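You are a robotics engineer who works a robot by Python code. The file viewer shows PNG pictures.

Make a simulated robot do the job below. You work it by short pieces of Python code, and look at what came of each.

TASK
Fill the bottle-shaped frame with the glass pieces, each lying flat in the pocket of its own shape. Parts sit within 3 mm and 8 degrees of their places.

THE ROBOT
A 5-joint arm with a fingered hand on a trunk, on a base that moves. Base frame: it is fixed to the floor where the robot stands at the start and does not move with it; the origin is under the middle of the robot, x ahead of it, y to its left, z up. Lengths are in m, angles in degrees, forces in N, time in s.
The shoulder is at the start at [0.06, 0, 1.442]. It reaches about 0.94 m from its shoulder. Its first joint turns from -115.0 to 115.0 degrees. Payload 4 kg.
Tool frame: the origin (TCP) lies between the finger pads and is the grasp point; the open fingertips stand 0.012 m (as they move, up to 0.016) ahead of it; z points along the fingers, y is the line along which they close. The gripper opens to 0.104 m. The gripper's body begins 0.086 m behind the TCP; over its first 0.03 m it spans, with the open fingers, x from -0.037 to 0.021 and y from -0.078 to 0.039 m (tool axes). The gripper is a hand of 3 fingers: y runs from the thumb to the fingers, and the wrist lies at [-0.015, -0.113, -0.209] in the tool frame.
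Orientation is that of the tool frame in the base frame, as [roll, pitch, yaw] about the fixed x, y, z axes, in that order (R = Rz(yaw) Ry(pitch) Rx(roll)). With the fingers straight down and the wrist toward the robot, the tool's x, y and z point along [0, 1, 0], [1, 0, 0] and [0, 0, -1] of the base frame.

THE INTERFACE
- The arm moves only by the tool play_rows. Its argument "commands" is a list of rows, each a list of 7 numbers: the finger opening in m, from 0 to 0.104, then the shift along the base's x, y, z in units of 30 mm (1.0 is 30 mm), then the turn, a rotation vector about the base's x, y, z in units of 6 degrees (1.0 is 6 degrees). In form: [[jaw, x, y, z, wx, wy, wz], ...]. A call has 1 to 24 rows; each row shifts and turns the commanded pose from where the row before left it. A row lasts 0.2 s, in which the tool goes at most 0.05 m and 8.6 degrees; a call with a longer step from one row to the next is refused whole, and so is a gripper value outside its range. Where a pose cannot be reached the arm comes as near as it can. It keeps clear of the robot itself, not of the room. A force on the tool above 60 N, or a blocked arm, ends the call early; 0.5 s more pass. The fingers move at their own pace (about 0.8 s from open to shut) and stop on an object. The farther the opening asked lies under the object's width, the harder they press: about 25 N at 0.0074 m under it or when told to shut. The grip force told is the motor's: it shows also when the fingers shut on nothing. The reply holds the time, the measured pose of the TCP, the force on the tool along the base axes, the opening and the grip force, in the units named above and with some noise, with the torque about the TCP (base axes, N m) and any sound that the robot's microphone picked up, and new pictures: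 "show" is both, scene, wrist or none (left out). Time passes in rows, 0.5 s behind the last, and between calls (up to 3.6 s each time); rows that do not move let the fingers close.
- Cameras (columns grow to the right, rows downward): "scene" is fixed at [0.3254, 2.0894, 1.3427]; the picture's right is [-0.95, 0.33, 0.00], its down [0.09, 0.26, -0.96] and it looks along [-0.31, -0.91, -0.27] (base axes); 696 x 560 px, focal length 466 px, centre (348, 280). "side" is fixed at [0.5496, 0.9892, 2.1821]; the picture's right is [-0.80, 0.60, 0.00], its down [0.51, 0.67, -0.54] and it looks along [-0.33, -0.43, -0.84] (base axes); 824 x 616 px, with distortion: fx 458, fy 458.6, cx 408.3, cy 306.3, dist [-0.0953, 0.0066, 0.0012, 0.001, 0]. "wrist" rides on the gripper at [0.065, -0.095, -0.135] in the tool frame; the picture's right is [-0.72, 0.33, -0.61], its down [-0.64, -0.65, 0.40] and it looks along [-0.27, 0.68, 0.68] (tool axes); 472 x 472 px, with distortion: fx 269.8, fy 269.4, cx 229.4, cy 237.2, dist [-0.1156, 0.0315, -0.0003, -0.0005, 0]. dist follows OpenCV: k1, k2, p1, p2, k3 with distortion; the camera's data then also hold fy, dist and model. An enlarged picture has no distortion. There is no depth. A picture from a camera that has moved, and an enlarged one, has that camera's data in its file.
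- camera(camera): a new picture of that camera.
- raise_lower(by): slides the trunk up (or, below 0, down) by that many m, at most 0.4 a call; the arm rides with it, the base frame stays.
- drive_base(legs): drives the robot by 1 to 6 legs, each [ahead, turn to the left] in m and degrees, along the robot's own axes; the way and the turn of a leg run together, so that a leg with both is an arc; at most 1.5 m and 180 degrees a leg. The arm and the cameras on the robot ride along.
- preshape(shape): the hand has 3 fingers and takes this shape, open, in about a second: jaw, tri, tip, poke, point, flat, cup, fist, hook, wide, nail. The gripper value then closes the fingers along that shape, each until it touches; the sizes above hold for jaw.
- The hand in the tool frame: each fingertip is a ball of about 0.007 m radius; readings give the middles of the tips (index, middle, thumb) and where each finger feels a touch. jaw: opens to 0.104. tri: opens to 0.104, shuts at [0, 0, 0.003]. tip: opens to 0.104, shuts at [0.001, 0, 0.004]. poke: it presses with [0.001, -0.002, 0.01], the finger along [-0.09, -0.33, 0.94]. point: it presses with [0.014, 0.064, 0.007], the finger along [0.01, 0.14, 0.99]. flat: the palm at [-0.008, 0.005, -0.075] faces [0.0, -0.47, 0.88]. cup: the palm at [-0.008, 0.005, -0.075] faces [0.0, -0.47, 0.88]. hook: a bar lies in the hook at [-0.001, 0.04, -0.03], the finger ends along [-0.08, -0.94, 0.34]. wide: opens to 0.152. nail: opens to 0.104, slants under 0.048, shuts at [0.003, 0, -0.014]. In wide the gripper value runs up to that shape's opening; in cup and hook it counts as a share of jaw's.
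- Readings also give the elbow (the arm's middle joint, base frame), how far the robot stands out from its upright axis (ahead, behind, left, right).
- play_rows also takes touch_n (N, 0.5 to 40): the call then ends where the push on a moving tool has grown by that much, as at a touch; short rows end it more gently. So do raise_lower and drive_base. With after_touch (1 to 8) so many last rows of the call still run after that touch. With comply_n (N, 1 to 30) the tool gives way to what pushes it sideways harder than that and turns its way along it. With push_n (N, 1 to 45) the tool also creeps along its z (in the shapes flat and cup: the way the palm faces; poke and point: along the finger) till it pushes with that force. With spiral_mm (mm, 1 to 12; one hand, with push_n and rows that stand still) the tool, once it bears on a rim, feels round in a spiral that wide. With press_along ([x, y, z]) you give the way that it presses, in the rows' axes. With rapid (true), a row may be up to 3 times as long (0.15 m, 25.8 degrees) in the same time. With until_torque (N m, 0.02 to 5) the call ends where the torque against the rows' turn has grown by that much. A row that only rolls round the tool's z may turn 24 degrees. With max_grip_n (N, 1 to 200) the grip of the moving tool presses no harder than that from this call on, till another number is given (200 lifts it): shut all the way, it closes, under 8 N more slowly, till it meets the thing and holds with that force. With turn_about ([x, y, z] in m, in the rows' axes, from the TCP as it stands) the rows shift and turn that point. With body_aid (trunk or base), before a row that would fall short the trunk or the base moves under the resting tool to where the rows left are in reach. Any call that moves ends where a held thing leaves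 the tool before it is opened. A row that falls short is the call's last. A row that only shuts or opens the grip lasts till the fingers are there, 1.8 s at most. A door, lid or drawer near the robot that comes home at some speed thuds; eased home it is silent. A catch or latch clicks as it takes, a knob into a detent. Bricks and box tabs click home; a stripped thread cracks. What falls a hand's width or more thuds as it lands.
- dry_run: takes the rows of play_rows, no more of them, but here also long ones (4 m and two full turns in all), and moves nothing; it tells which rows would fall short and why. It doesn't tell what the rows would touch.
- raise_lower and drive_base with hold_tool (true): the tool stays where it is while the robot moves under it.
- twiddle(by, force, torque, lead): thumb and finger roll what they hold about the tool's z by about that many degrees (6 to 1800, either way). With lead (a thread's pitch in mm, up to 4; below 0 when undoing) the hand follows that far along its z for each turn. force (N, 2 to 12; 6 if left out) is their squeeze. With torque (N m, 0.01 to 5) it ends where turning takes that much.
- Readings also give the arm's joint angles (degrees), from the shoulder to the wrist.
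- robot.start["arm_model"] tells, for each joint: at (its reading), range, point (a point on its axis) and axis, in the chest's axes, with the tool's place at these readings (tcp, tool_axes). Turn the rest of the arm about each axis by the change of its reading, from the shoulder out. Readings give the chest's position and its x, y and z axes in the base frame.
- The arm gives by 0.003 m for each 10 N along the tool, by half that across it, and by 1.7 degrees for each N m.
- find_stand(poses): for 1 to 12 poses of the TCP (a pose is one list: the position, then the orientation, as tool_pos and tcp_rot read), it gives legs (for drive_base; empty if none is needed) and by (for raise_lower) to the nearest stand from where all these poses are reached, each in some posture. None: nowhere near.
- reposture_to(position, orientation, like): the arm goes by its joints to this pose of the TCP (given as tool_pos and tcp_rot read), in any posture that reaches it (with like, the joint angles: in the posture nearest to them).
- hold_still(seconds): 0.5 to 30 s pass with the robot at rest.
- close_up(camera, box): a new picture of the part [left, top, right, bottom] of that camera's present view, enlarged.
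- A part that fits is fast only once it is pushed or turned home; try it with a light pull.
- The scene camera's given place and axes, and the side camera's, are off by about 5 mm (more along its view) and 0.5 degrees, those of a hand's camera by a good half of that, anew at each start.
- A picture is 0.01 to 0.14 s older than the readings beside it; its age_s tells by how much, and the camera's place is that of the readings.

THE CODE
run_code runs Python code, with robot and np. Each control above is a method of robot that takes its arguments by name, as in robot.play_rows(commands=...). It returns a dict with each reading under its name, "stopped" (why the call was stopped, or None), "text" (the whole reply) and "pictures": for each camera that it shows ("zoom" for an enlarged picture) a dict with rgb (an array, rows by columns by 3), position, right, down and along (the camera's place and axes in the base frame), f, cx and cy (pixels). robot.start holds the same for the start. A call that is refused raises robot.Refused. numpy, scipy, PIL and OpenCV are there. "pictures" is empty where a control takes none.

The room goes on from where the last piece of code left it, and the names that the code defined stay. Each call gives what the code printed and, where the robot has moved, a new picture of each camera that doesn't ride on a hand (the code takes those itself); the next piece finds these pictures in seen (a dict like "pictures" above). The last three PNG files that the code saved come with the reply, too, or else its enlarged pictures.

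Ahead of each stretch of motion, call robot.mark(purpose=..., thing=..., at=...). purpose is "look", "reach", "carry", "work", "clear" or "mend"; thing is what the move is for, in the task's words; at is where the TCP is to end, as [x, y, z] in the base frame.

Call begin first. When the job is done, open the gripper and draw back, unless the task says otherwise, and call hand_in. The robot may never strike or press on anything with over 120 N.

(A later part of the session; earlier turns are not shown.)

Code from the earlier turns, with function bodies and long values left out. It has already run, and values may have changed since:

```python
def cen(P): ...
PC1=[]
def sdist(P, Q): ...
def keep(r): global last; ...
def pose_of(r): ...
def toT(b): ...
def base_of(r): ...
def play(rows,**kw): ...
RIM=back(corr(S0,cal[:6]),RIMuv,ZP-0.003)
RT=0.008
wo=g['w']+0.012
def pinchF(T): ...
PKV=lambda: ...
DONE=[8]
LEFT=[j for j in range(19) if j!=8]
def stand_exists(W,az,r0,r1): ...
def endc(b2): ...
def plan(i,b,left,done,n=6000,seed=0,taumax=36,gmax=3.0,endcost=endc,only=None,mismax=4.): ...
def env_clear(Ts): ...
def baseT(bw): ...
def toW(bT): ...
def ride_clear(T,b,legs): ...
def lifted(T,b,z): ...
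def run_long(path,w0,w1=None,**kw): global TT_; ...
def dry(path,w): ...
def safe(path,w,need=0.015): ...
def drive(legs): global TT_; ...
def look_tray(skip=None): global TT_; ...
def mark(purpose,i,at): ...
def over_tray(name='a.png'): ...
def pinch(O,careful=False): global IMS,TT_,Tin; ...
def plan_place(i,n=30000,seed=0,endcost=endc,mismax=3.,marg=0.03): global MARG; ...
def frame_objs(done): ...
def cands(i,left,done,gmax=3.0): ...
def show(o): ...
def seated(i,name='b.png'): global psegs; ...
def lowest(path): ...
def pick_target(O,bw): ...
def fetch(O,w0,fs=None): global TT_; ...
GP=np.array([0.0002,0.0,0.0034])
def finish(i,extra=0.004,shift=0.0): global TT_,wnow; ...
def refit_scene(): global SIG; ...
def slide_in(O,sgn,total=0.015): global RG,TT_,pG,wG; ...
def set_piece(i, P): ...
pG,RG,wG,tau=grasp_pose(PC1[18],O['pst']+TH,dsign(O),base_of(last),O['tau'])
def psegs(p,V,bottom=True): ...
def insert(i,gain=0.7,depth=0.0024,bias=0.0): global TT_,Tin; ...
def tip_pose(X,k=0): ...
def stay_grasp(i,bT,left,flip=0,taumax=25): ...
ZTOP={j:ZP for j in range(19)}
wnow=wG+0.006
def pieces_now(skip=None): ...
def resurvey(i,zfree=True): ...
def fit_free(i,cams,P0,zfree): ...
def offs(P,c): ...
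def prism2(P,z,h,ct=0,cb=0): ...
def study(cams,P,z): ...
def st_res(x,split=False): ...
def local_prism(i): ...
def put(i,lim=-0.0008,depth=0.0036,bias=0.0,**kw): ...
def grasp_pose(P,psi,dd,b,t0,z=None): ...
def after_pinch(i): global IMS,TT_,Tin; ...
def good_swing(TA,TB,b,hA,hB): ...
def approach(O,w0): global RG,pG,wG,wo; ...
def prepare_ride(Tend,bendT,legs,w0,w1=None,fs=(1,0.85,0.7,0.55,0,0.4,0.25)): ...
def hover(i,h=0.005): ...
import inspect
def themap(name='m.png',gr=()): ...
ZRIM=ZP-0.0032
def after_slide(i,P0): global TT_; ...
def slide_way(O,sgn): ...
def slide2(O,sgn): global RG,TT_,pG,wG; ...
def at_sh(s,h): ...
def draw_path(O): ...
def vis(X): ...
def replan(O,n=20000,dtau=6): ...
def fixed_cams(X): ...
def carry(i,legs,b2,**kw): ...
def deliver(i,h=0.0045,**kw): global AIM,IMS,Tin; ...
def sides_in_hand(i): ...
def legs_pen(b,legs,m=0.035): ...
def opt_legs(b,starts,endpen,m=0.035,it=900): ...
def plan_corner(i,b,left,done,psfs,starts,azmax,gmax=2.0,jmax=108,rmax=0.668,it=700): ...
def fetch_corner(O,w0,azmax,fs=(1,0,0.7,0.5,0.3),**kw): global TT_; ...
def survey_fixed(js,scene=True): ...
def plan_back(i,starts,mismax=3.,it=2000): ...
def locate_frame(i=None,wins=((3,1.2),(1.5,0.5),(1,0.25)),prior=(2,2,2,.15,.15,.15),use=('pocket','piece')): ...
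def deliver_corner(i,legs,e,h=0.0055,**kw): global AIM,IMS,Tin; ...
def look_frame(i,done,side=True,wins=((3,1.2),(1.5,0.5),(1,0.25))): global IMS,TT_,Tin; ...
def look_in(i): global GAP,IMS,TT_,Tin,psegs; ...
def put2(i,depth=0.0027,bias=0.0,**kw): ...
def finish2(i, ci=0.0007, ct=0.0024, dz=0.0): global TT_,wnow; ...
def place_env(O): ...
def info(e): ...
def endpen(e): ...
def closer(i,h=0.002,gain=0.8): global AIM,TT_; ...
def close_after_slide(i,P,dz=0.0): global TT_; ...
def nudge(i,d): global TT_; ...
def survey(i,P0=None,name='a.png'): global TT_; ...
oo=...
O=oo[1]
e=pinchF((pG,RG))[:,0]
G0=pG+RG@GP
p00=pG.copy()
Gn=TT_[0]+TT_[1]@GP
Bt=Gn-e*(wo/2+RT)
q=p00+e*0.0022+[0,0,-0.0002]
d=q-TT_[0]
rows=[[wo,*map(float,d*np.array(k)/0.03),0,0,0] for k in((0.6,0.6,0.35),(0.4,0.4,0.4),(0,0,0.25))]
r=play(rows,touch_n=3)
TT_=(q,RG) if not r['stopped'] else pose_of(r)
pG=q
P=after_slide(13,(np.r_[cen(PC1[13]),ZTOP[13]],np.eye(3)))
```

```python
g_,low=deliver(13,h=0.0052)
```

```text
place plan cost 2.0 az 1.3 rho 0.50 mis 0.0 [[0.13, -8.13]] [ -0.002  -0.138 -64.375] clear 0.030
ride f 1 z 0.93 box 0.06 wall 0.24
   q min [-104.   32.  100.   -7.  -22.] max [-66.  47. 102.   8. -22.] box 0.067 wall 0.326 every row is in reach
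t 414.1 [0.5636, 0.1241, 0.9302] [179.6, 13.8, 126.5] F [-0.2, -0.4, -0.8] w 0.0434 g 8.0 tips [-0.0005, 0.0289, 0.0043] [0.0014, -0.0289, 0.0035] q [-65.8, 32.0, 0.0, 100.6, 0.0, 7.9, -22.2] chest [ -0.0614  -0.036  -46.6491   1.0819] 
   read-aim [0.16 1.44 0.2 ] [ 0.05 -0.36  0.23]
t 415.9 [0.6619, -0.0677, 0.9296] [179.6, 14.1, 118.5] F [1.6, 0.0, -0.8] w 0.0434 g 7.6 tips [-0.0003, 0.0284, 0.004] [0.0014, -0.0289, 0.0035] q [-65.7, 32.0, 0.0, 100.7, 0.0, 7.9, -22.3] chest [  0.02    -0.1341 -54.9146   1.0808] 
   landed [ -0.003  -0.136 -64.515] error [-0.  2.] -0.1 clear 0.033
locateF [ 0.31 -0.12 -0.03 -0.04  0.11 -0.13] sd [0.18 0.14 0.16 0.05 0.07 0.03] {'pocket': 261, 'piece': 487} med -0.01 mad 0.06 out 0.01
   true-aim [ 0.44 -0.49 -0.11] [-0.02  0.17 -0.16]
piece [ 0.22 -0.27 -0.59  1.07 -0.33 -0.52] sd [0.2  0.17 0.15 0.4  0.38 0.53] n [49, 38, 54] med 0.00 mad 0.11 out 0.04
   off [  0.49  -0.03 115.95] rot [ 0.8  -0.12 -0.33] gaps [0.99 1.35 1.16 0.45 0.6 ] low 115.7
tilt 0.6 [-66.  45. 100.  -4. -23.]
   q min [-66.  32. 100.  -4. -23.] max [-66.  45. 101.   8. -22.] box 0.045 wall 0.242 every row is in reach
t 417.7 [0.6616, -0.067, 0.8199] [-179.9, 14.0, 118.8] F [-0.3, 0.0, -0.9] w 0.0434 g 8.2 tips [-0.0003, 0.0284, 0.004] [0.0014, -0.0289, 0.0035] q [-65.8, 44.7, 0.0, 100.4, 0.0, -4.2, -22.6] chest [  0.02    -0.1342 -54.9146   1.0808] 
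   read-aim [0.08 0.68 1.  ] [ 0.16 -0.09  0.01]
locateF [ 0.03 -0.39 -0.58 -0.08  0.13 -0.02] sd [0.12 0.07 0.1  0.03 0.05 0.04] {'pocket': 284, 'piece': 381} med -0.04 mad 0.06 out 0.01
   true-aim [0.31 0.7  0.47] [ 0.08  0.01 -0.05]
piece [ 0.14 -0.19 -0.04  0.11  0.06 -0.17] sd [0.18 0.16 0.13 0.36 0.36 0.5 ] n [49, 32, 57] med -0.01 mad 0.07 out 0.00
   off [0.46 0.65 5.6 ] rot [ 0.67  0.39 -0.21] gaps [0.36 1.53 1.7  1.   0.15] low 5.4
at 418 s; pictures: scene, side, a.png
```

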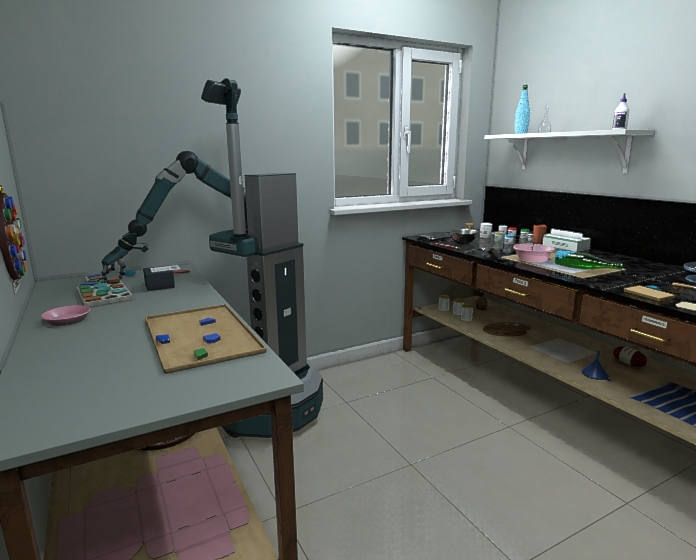

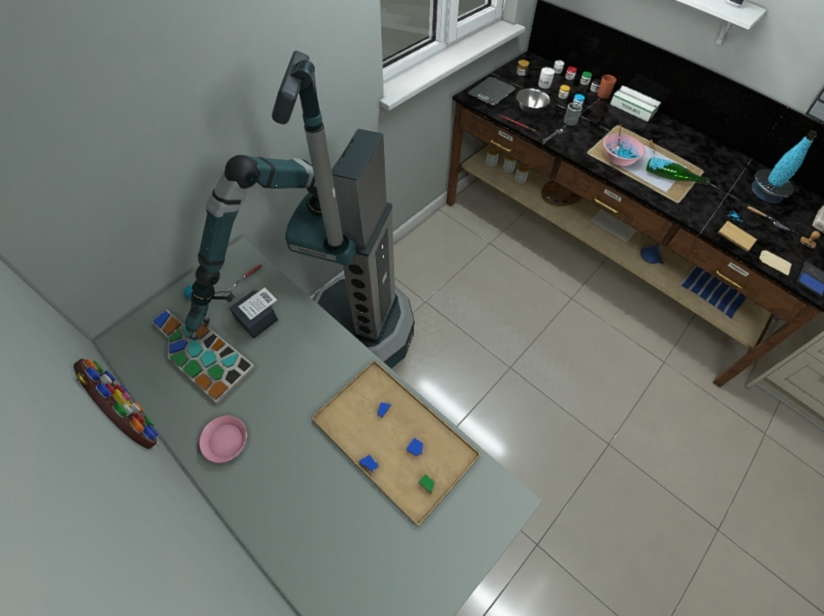

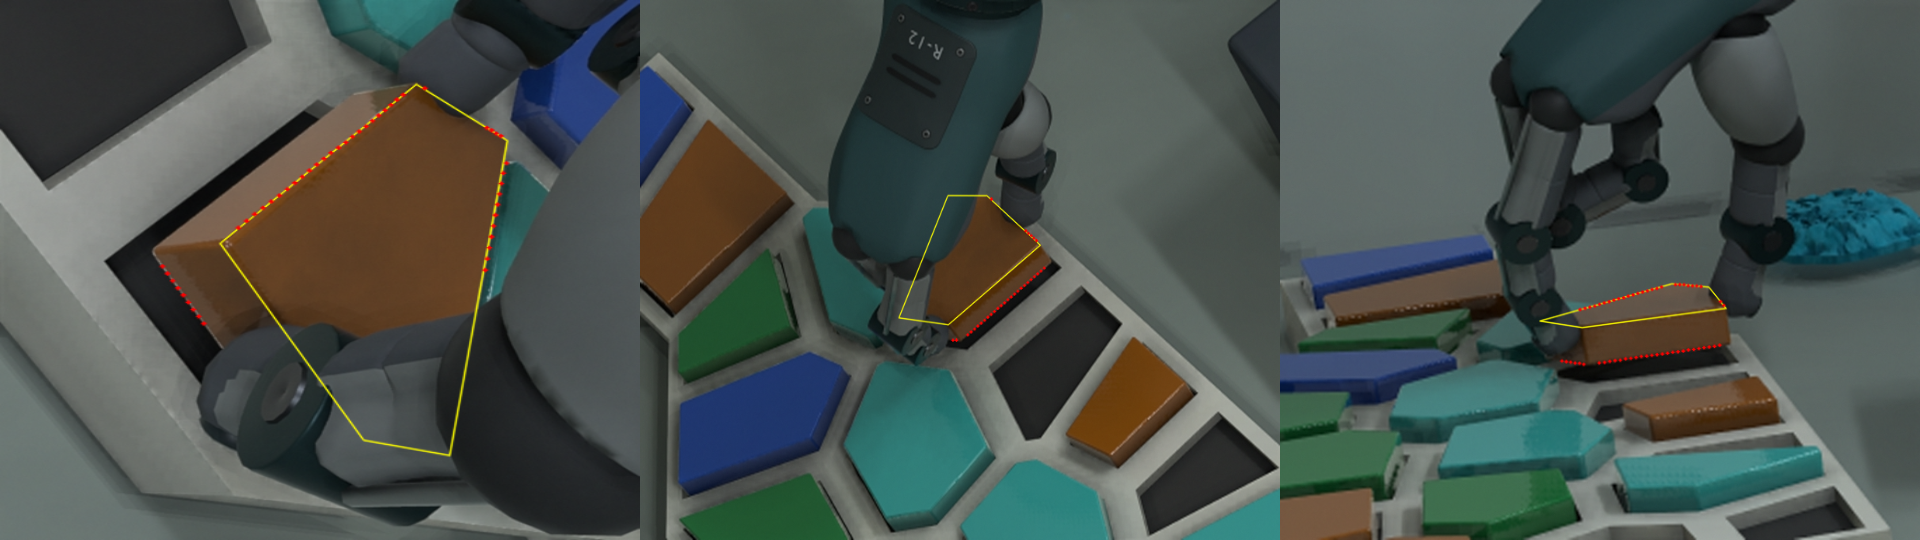

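```python
put2(13,depth=0.0023,ci=0.0006)
```

```text
insert [-0.37 -0.44 -7.61] [-0. -0.  0.] tilt 0.6
t 419.1 [0.6617, -0.0677, 0.8119] [-179.9, 14.1, 118.8] F [0.5, 0.2, -0.1] w 0.0434 g 7.9 tips [-0.0003, 0.0284, 0.004] [0.0014, -0.0289, 0.0035] q [-65.7, 45.5, 0.0, 100.4, 0.0, -5.2, -22.6] chest [  0.0201  -0.1341 -54.9146   1.0808] 
locateF [-0.48 -0.69  0.05 -0.04  0.11 -0.06] sd [0.15 0.07 0.12 0.04 0.05 0.05] {'pocket': 241, 'piece': 369} med -0.04 mad 0.07 out 0.02
piece [-0.07 -0.01  0.05 -0.11 -0.22 -0.04] sd [0.22 0.17 0.22 0.59 0.42 0.5 ] n [40, 6, 27] med -0.02 mad 0.05 out 0.03
   off [-0.43 -0.74 -2.15] rot [ 0.64  0.12 -0.29] gaps [1.52 0.27 0.04 0.63 1.76] low -2.3
highest corner -1.8 gap 0.04 [[-0.0013, 0.0239, 0.0045], None, [-0.0016, -0.0236, 0.0031]]
sides 24.4 23.0 open 50.3 shift -0.2
t 421.4 [0.6616, -0.0672, 0.8791] [-179.9, 14.1, 118.8] F [-0.5, -0.2, -0.2] w 0.0504 g 0.1 tips [0.0005, 0.0326, 0.0043] [-0.0002, -0.0331, 0.0033] q [-65.7, 37.3, 0.0, 101.4, 0.0, 2.0, -22.6] chest [  0.02    -0.1342 -54.9146   1.0808] 
seated? shift [-0.6  0.1  0.7] tilt [-0.3 -0.7 -0.5] [45, 34]
at 421 s; pictures: scene, side, a.png, b.png
```

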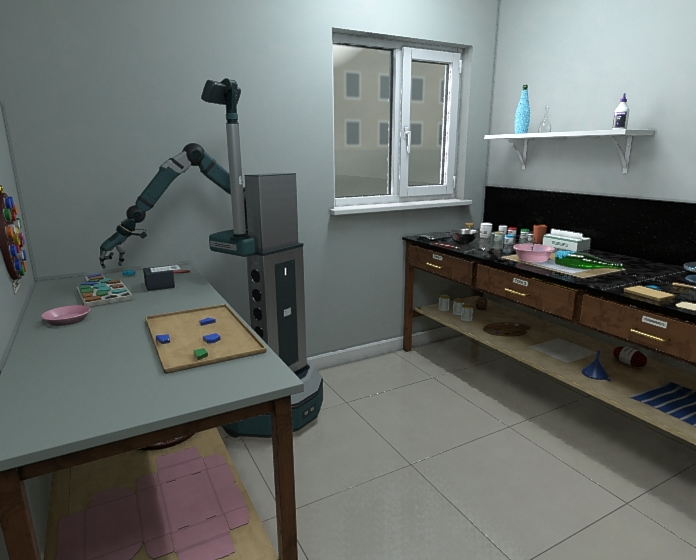

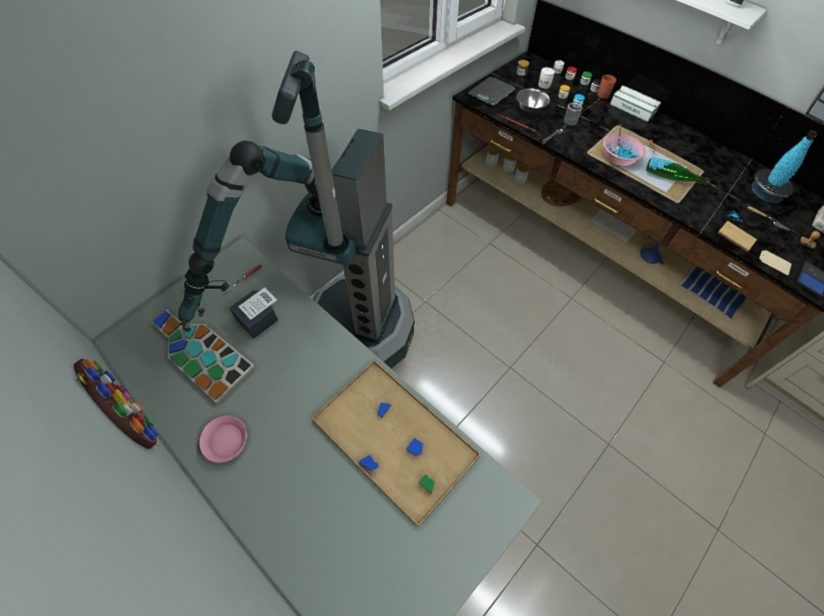

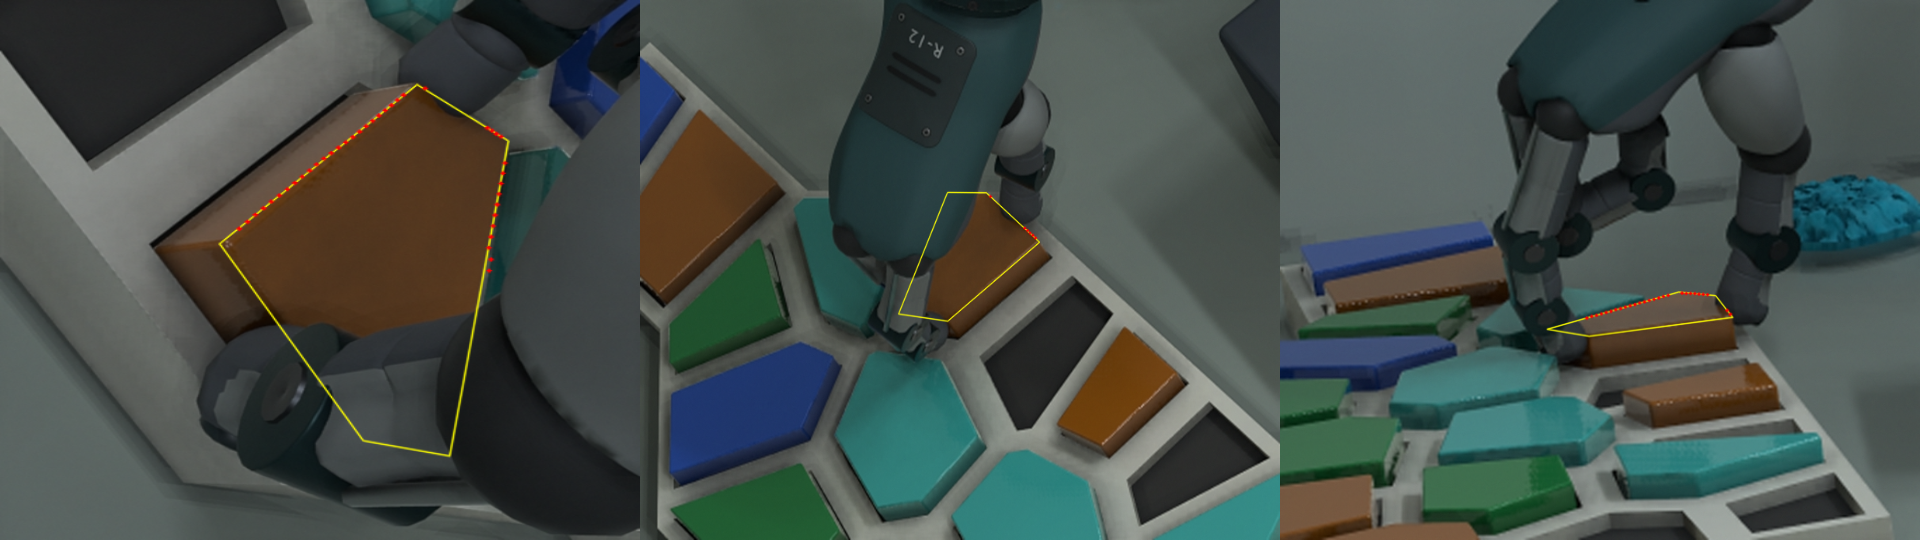

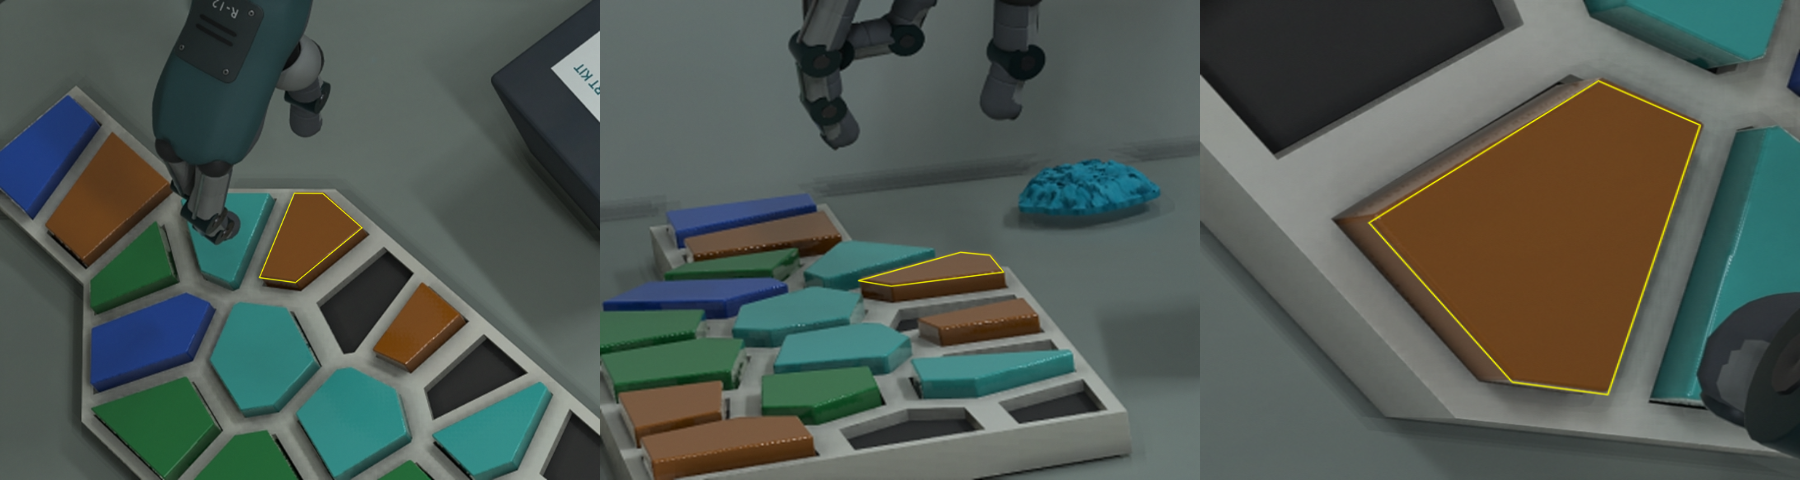

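```python
src=inspect.getsource(insert).replace('tr*[0.3,0.3,0.6]','tr*[0.8,0.8,0.6]');exec(src)
survey_fixed([13,16],scene=False);P=survey(13)
bT=toT(base_of(last));oo=[]
for s in (1,2): oo+=plan(12,bT,LEFT,DONE,n=25000,seed=s,taumax=30,gmax=2.5)
oo.sort(key=lambda x:x['cost'])
for x in oo[:4]: show(x);place_env(x)
```

```text
13 [-0.46 -0.28 -0.64] [59] mad 0.04
16 [0.38 0.78 0.53] [94] mad 0.04
locateF [-0.57 -0.89 -0.36 -0.06  0.01 -0.06] sd [0.12 0.08 0.11 0.03 0.06 0.03] {'pocket': 271, 'piece': 534} med -0.02 mad 0.05 out 0.00
   off [-0.37 -0.54 -4.7 ] rot [-0.48 -0.75 -0.64] gaps [1.19 0.3  0.15 0.57 1.55] low -5.0
underside heights [-4.6 -5.  -4.7 -4.4 -4.2] mad 0.04
p12 cost 7.8 g 0.8(a14 off0 vm8 cl63) tau 5 flip 0 psf -6 az 28/1 rho 0.50/0.56 mis 0.0 [[-0.4, -0.62]] [ -0.17   0.23 -65.13] [[0.28, -6.61]] [ -0.07  -0.03 -71.74]
      room index/thumb [ 0.4 22.3]
      pick q [-93.  48.  99.  -4.   9.] place q [-73.  54.  84.   5.   9.] tilt 0.0 box/wall [0.045 0.272] [0.426 0.499]
p12 cost 7.8 g 0.8(a14 off0 vm8 cl63) tau 5 flip 0 psf -6 az 28/1 rho 0.51/0.56 mis 0.0 [[-0.4, 0.63]] [ -0.18   0.22 -63.88] [[0.28, -7.33]] [ -0.07  -0.03 -71.22]
      room index/thumb [ 0.4 22.3]
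      pick q [-91.  48.  98.  -3.   9.] place q [-72.  53.  84.   5.   9.] tilt 0.0 box/wall [0.045 0.272] [0.426 0.499]
p12 cost 7.8 g 0.8(a14 off0 vm8 cl63) tau 4 flip 0 psf -6 az 26/-1 rho 0.51/0.57 mis 0.0 [[-0.42, 1.39]] [ -0.19   0.24 -63.12] [[0.27, -7.23]] [ -0.08  -0.01 -70.36]
      room index/thumb [ 0.4 22.3]
      pick q [-89.  48.  97.  -3.   7.] place q [-70.  54.  82.   6.   7.] tilt 0.0 box/wall [0.045 0.272] [0.43  0.499]
p12 cost 7.8 g 0.8(a14 off0 vm8 cl63) tau 4 flip 0 psf -6 az 26/-1 rho 0.50/0.58 mis 0.0 [[-0.42, -0.39]] [ -0.18   0.24 -64.9 ] [[0.27, -9.1]] [ -0.09  -0.01 -74.01]
      room index/thumb [ 0.4 22.3]
      pick q [-90.  48.  98.  -4.   6.] place q [-73.  56.  78.   8.   6.] tilt -0.0 box/wall [0.045 0.272] [0.431 0.499]
at 421 s; pictures: a.png
```

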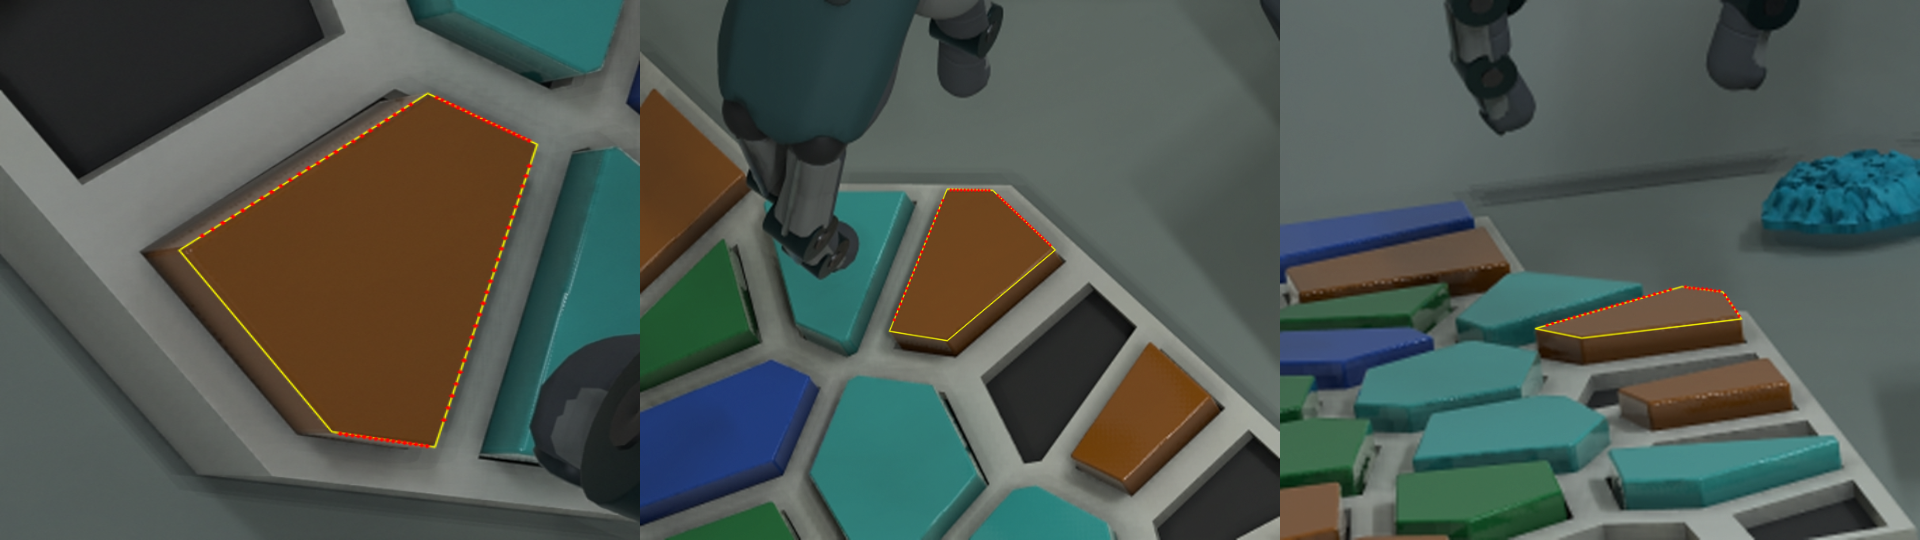

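```python
O=oo[0];fetch(O,wnow,fs=(1,0.7,0.5,0))
```

```text
ride f 1 z 0.878 box 0.12 wall 0.33
   q min [-93.  36. 100.   2. -23.] max [-66.  38. 101.   5.   9.] box 0.044 wall 0.242 every row is in reach
t 423.8 [0.5315, 0.2125, 0.8794] [179.9, -5.4, 120.8] F [-0.4, -0.1, 0.5] w 0.0504 g 0.0 tips [0.0005, 0.0326, 0.0043] [-0.0002, -0.0331, 0.0033] q [-92.8, 38.0, 0.0, 100.2, 0.0, 4.4, 8.9] chest [  0.02    -0.1342 -54.9146   1.0808] 
   read-aim [-1.56  0.1   1.4 ] [ 0.07 -0.07  0.17]
t 426.3 [0.3095, 0.5329, 0.8793] [179.9, -5.4, 120.2] F [-0.4, -0.2, 0.2] w 0.0504 g 0.0 tips [0.0005, 0.0326, 0.0043] [-0.0002, -0.0331, 0.0033] q [-92.8, 38.0, 0.0, 100.1, 0.0, 4.4, 8.9] chest [ -0.2063   0.1912 -55.59     1.0817] 
   landed [ -0.172   0.223 -65.19 ] error [ 1. -2.] -0.1 clear 0.206
grasp tau 5.5 w 43.2 open 55.2 [-93.  48.  99.  -4.   9.]
   q min [-93.  38.  99.  -2.   9.] max [-93.  46. 100.   4.   9.] box 0.430 wall 0.499 every row is in reach
t 427.6 [0.3086, 0.5355, 0.8154] [179.9, -5.4, 120.3] F [1.1, 0.2, -0.5] w 0.054 g 0.1 tips [0.0001, 0.0354, 0.0037] [0.0004, -0.0351, 0.0029] q [-92.9, 45.7, 0.0, 99.2, 0.0, -2.4, 9.0] chest [ -0.2065   0.1917 -55.5281   1.0817] 
   read-aim [-0.84  1.28 -0.4 ] [-0.06 -0.15  0.29]
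locate [-0.65 -0.8  -0.24 -0.03  0.11 -0.02] sd [0.29 0.15 0.3  0.07 0.07 0.06] n 209 med 0.04 mad 0.07 out 0.00
   true-aim [-0.78  0.59 -0.98]
at 428 s; pictures: scene, side, a.png
```

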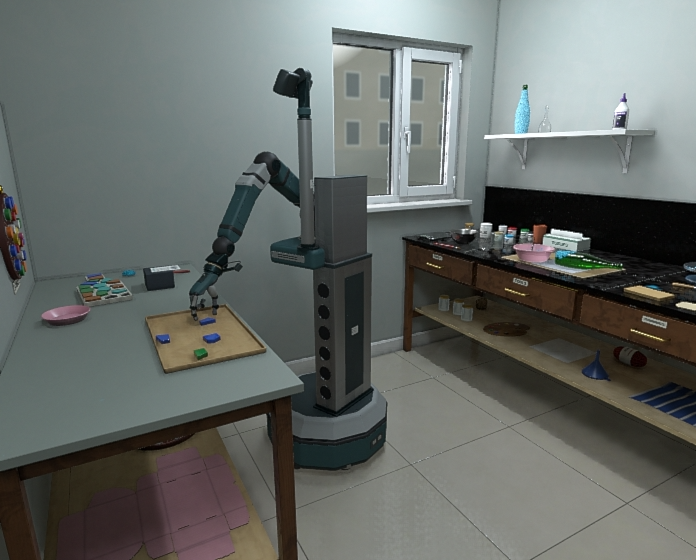

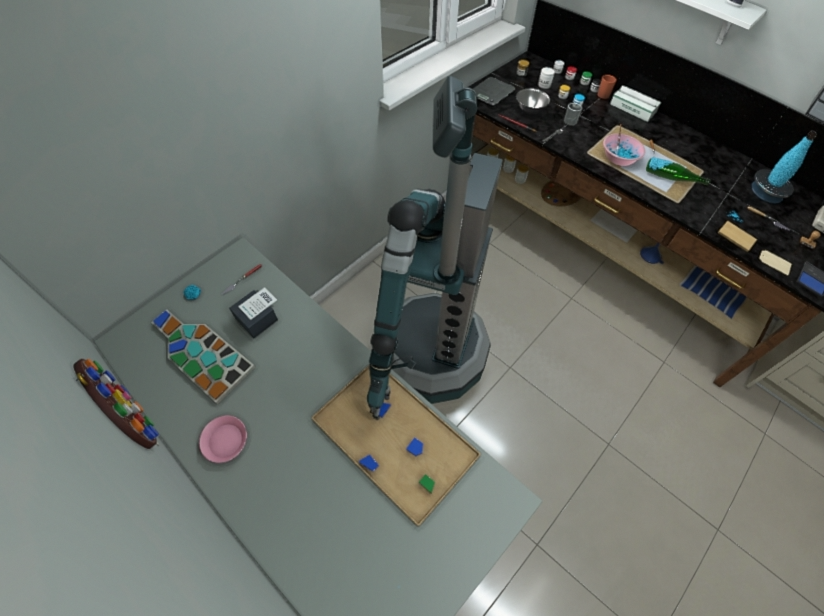

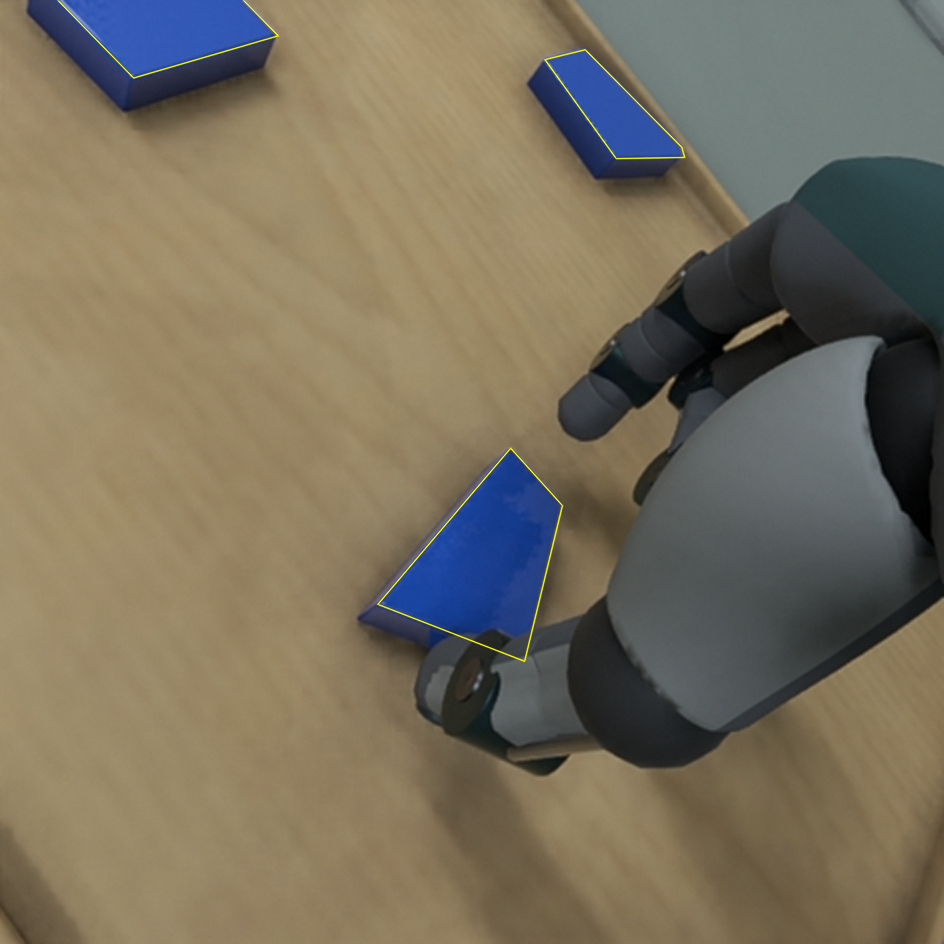

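```python
aim=pG+[0,0,0.016];TT_=(aim+0.4*(TT_[0]-aim),TT_[1])
pinch(O,careful=True);print(last['width'],wG)
```

```text
t 428.7 [0.3099, 0.5353, 0.8011] [-179.8, -5.7, 119.5] F [0.0, -0.6, -0.2] w 0.054 g 0.1 tips [0.0001, 0.0354, 0.0037] [0.0004, -0.0351, 0.0029] q [-92.8, 47.7, 0.0, 98.6, 0.0, -3.5, 9.6] chest [ -0.2066   0.1917 -55.5281   1.0817] 
locate [-0.75 -0.82 -0.42 -0.04  0.12  0.06] sd [0.28 0.15 0.28 0.07 0.06 0.06] n 221 med 0.02 mad 0.07 out 0.02
   true-aim [-0.69  0.28  0.24]
t 430.4 [0.3099, 0.5353, 0.801] [-179.8, -5.7, 119.6] F [0.2, -0.3, 0.2] w 0.0396 g 8.0 tips [0.0002, 0.0276, 0.0041] [0.0005, -0.0272, 0.0035] q [-92.8, 47.7, 0.0, 98.6, 0.0, -3.5, 9.6] chest [ -0.2066   0.1917 -55.5281   1.0817] 
   touch [[0.0004, 0.0222, 0.0039], None, [0.002, -0.0227, 0.0035]]
locate [-0.7  -0.64 -0.63 -0.02  0.08  0.  ] sd [0.32 0.33 0.39 0.07 0.08 0.08] n 165 med 0.07 mad 0.09 out 0.00
   true-aim [-0.64  0.5  -0.04]
piece [ 0.22  0.73 -0.12 -0.13 -0.01  0.38] sd [0.24 0.11 0.1  0.36 0.32 0.43] n [57, 28, 61] med -0.02 mad 0.03 out 0.01
   pinch height over underside 10.8
0.0396 0.04324142392883078
at 430 s; pictures: scene, side, c.png
```

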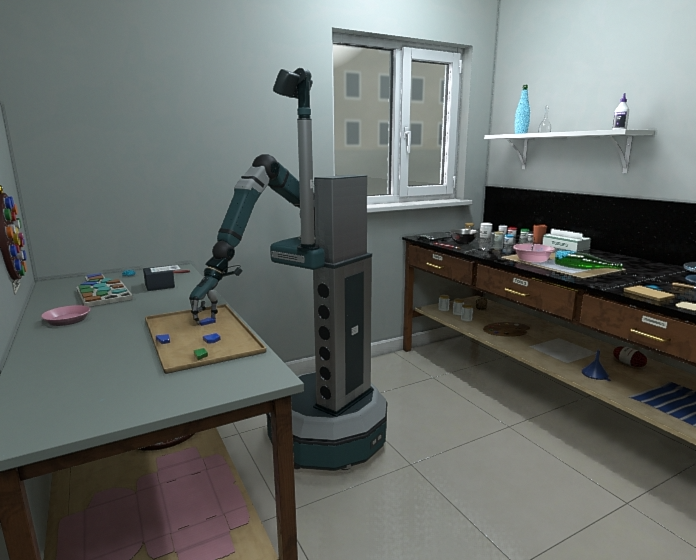

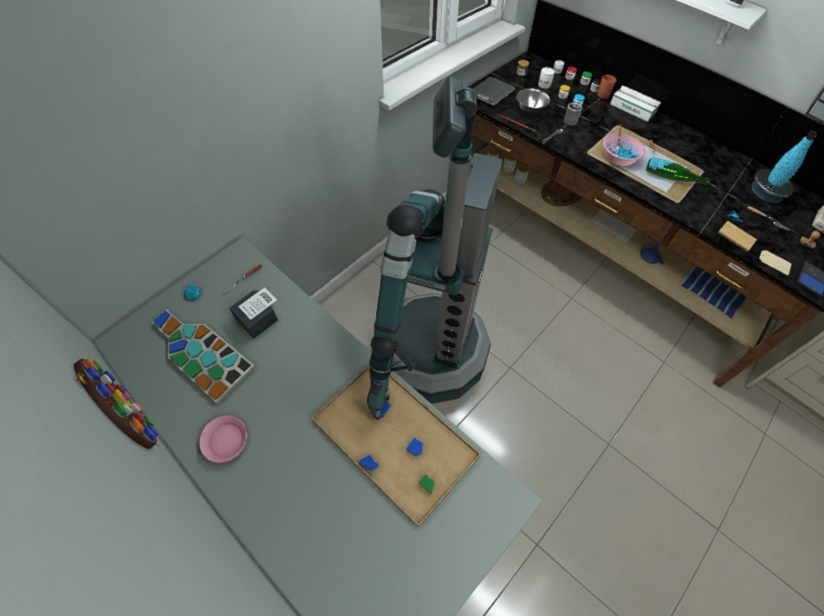

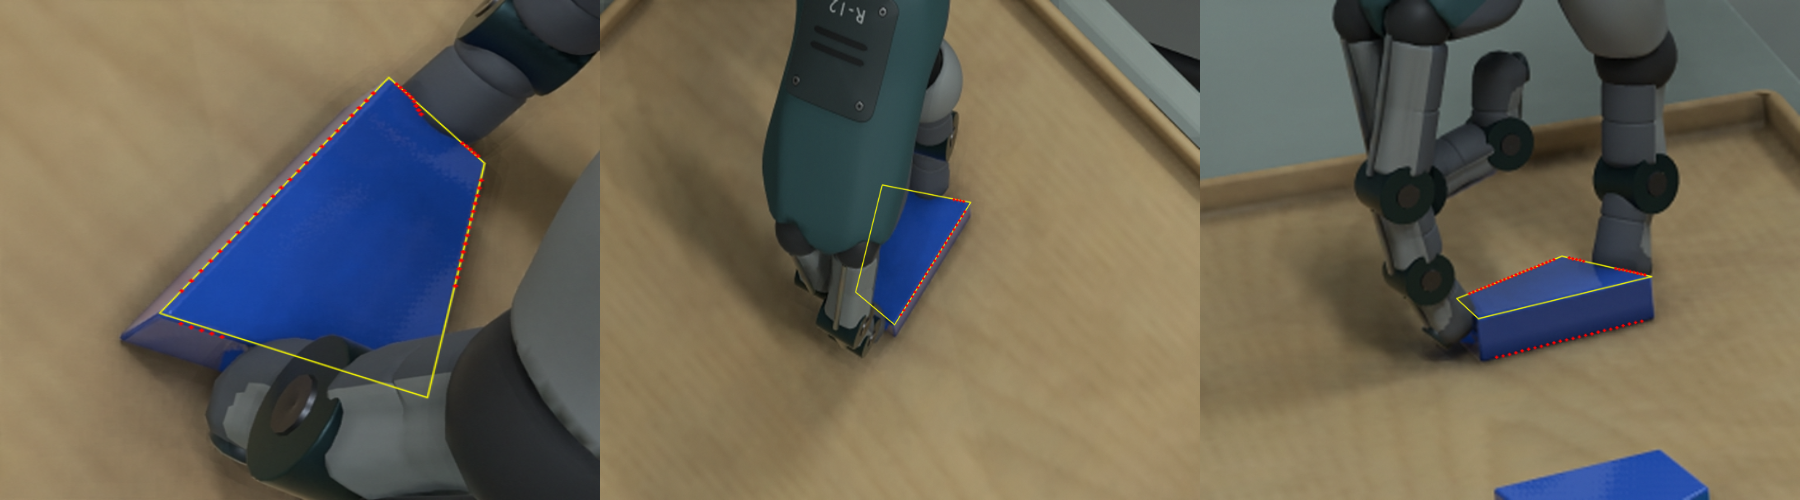

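```python
g_,low=deliver(12,h=0.0052)
```

```text
place plan cost 2.4 az 0.8 rho 0.56 mis 0.0 [[0.274, -6.321]] [ -0.071  -0.031 -71.45 ] clear 0.103
ride f 1 z 0.878 box 0.05 wall 0.27
   q min [-93.  40.  85.  -3.  10.] max [-72.  48.  99.  12.  10.] box 0.268 wall 0.373 every row is in reach
t 432.7 [0.4715, 0.358, 0.8784] [-179.9, -5.7, 99.2] F [-0.1, -0.7, -0.3] w 0.0397 g 7.8 tips [0.0002, 0.0276, 0.0041] [0.0005, -0.0272, 0.0035] q [-72.3, 46.1, 0.0, 84.9, 0.0, 11.7, 9.5] chest [ -0.2065   0.1917 -55.5281   1.0817] 
   read-aim [0.86 0.73 0.4 ] [-0.16 -0.2   0.29]
t 434.6 [0.6275, 0.0515, 0.8776] [-180.0, -5.7, 93.1] F [0.3, 0.5, -0.1] w 0.0397 g 8.3 tips [-0.0001, 0.0259, 0.0044] [0.0005, -0.0272, 0.0035] q [-72.4, 46.2, 0.0, 84.9, 0.0, 11.7, 9.5] chest [ -0.0643  -0.0406 -61.759    1.0815] 
   landed [ -0.07   -0.029 -71.359] error [0. 1.] 0.1 clear 0.102
locateF [ 0.04 -0.09 -0.43 -0.09  0.08 -0.02] sd [0.12 0.13 0.18 0.07 0.09 0.04] {'pocket': 257, 'piece': 306} med -0.03 mad 0.07 out 0.06
   true-aim [ 0.44  0.92 -0.92] [-0.11  0.11 -0.03]
piece [-0.18  0.01 -0.14 -1.23  0.06  0.31] sd [0.22 0.13 0.12 0.54 0.41 0.48] n [43, 56, 50] med -0.01 mad 0.12 out 0.00
   off [ 0.54  3.6  63.7 ] rot [-1.51 -0.17  0.78] gaps [ 2.17  4.06  1.06 -3.  ] low 63.3
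tilt -1.1 [-72.  52.  85.   6.  10.]
   q min [-72.  46.  85.   6.   9.] max [-72.  52.  85.  12.  10.] box 0.047 wall 0.271 every row is in reach
t 436.9 [0.6272, 0.0481, 0.8184] [-179.9, -6.1, 92.3] F [0.0, -0.2, -0.5] w 0.0397 g 8.2 tips [-0.0001, 0.0259, 0.0044] [0.0005, -0.0272, 0.0035] q [-72.1, 52.4, 0.0, 84.7, 0.0, 5.6, 10.1] chest [ -0.0641  -0.0411 -61.8102   1.0815] 
   read-aim [ 0.14 -0.07  0.02] [ 0.06 -0.12  0.02]
locateF [-0.48 -0.34 -0.7  -0.09  0.1  -0.06] sd [0.15 0.09 0.26 0.1  0.09 0.06] {'pocket': 193, 'piece': 256} med -0.03 mad 0.07 out 0.06
   true-aim [-0.32 -0.04 -1.23] [ 0.   -0.05 -0.05]
piece [-0.08  0.24  0.12  1.14 -0.11 -0.27] sd [0.21 0.11 0.13 0.59 0.43 0.44] n [43, 56, 50] med -0.01 mad 0.09 out 0.00
   off [-0.37  0.38  4.13] rot [ 0.08 -0.16 -0.33] gaps [0.64 1.32 1.32 0.48] low 4.2
at 437 s; pictures: scene, side, a.png
```

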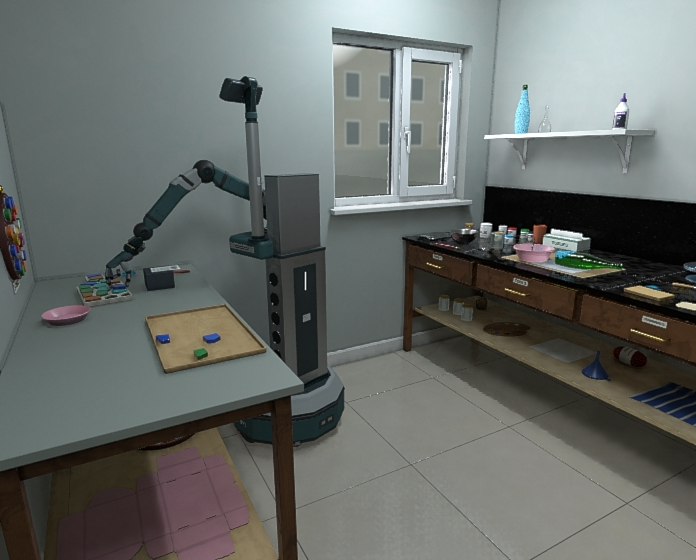

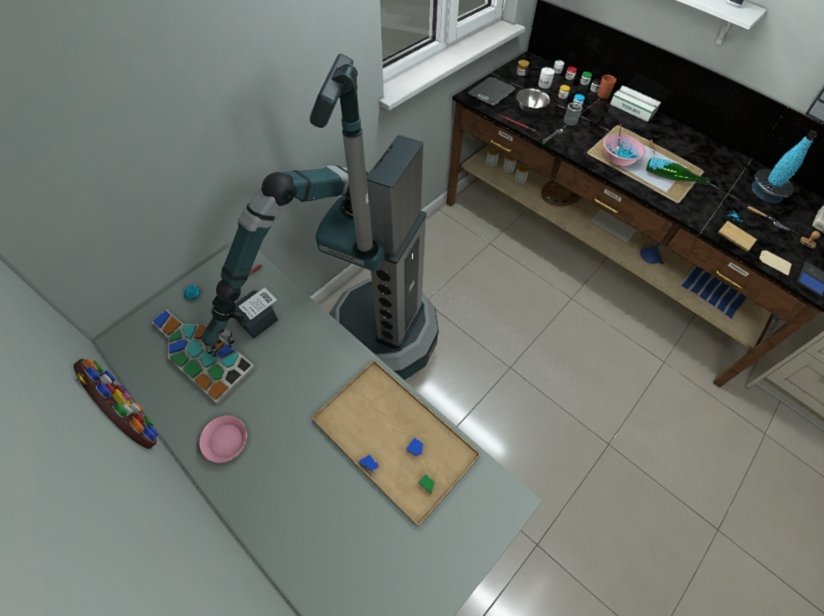

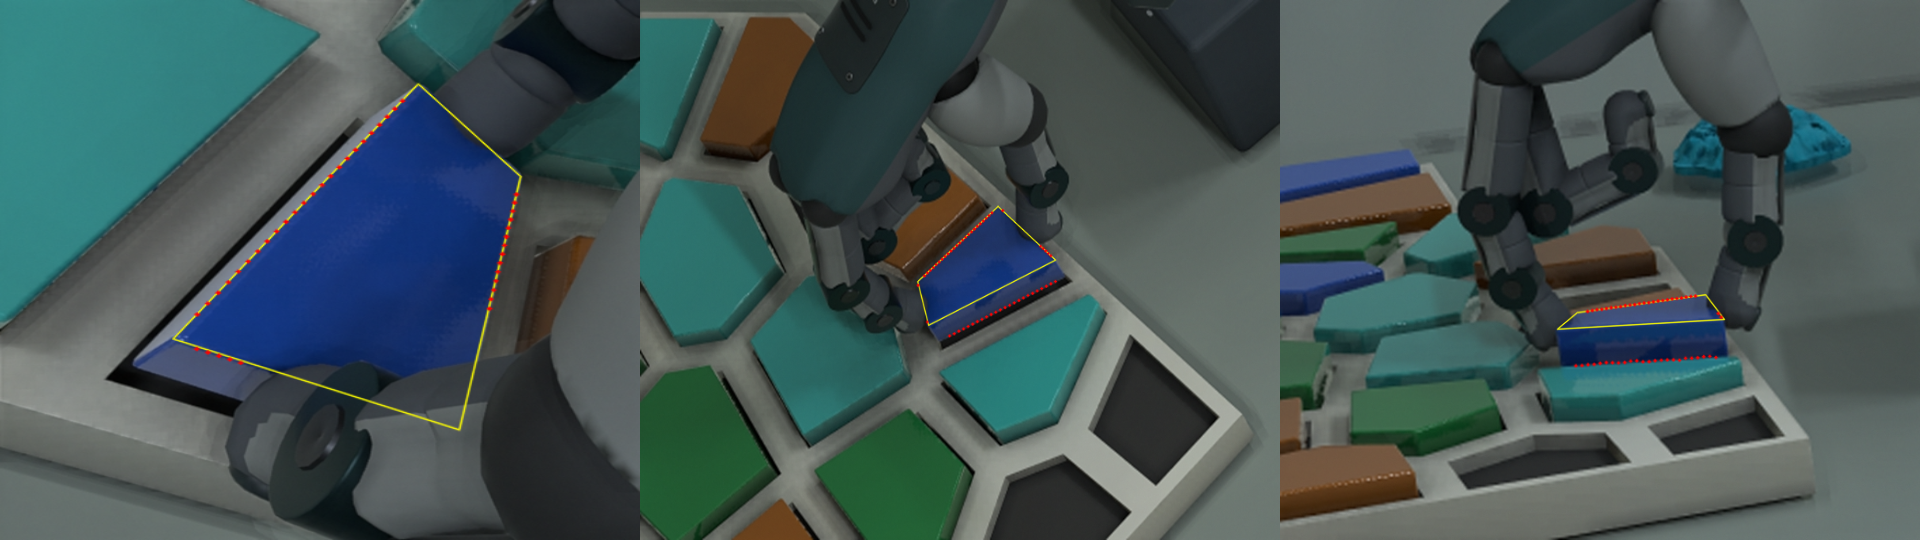

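```python
put2(12,depth=0.0022,ci=0.0006)
if 12 in DONE:
    survey_fixed([12,7],scene=False);P=survey(12,name='c.png')
    bT=toT(base_of(last));oo=[]
    for s in (1,2): oo+=plan(10,bT,LEFT,DONE,n=20000,seed=s,taumax=30,gmax=2.0)
    oo.sort(key=lambda x:x['cost'])
    for x in oo[:4]: show(x);place_env(x)
```

```text
insert [ 0.11 -0.4  -7.07] [-0.  0.  0.] tilt -0.1
t 438.2 [0.6279, 0.0471, 0.8125] [-179.9, -6.1, 92.2] F [-0.4, -1.5, 0.2] w 0.0396 g 8.3 tips [-0.0001, 0.0259, 0.0044] [0.0012, -0.0269, 0.0029] q [-72.1, 53.1, 0.0, 84.3, 0.0, 5.2, 10.1] chest [ -0.0646  -0.0416 -61.8153   1.0807] 
locateF [-0.01  0.15 -0.46 -0.1   0.1   0.02] sd [0.15 0.09 0.25 0.1  0.09 0.07] {'pocket': 202, 'piece': 257} med -0.04 mad 0.08 out 0.04
piece [ 0.06  0.37 -0.15  1.13 -0.09 -0.74] sd [0.23 0.13 0.2  0.99 0.49 0.47] n [43, 29, 26] med 0.04 mad 0.08 out 0.00
   off [ 0.49  0.21 -1.56] rot [ 1.19 -0.13 -1.06] gaps [1.28 0.74 0.27 0.19] low -1.8
highest corner -1.2 gap 0.19 [[0.001, 0.0223, 0.0043], None, [0.0034, -0.0224, 0.004]]
sides 21.8 21.2 open 46.0 shift -0.6
t 440.5 [0.6257, 0.0487, 0.8786] [-179.9, -6.1, 92.3] F [-1.0, 0.4, 0.5] w 0.046 g 0.1 tips [0.0004, 0.0303, 0.0038] [-0.0002, -0.0308, 0.0026] q [-72.2, 45.7, 0.0, 85.7, 0.0, 11.3, 10.1] chest [ -0.0645  -0.0415 -61.8153   1.0807] 
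seated? shift [-1.   1.   0.8] tilt [-0.  -0.2  0.1] [44, 32]
12 [-0.98  0.76  0.06] [61] mad 0.08
7 [ 0.26 -0.11 -0.42] [94] mad 0.09
locateF [ 0.1   0.18 -0.7  -0.06  0.09 -0.02] sd [0.13 0.14 0.2  0.08 0.09 0.04] {'pocket': 176, 'piece': 393} med -0.02 mad 0.09 out 0.04
   off [-0.83  0.7  -4.44] rot [-0.31 -0.96  0.24] gaps [0.27 1.73 1.91 0.25] low -4.8
underside heights [-4.8 -4.5 -3.9 -4. ] mad 0.07
p10 cost 11.5 g 0.2(a3 off0 vm14 cl64) tau -7 flip 1 psf 10 az 3/2 rho 0.66/0.66 mis 0.0 [[-0.71, -27.69]] [ -0.13   0.67 -99.1 ] [[0.61, 19.31]] [ -0.12   0.07 -79.8 ]
      room index/thumb [ 0.2 16.5]
      pick q [-102.   72.   48.   98.  169.] place q [-81.  71.  48.  24. -11.] tilt 0.0 box/wall [0.098 0.234] [0.584 0.383]
p10 cost 11.5 g 0.2(a2 off0 vm12 cl66) tau -7 flip 1 psf 7 az -0/-2 rho 0.66/0.66 mis 0.0 [[-0.74, -28.85]] [  -0.12    0.71 -100.27] [[0.6, 20.28]] [ -0.13   0.11 -79.99]
      room index/thumb [ 0.2 18. ]
      pick q [-100.   71.   50.   97.  169.] place q [-78.  71.  47.  24. -11.] tilt 0.0 box/wall [0.1   0.234] [0.578 0.382]
p10 cost 11.5 g 0.2(a2 off0 vm12 cl66) tau -7 flip 1 psf 7 az -1/-2 rho 0.64/0.66 mis 0.0 [[-0.75, -31.22]] [  -0.11    0.71 -102.64] [[0.6, 23.4]] [ -0.12   0.11 -79.23]
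      room index/thumb [ 0.2 18. ]
      pick q [-102.   68.   56.   94.  169.] place q [-78.  69.  51.  22. -11.] tilt 0.0 box/wall [0.1   0.234] [0.578 0.382]
p10 cost 11.6 g 0.2(a3 off0 vm14 cl64) tau -7 flip 1 psf 10 az 2/1 rho 0.65/0.63 mis 0.0 [[-0.72, -30.75]] [  -0.11    0.68 -102.17] [[0.61, 26.27]] [ -0.1    0.07 -75.9 ]
      room index/thumb [ 0.2 16.5]
      pick q [-104.   68.   55.   94.  168.] place q [-77.  65.  60.  17. -11.] tilt 0.0 box/wall [0.099 0.234] [0.583 0.383]
at 441 s; pictures: scene, side, a.png, b.png, c.png
```

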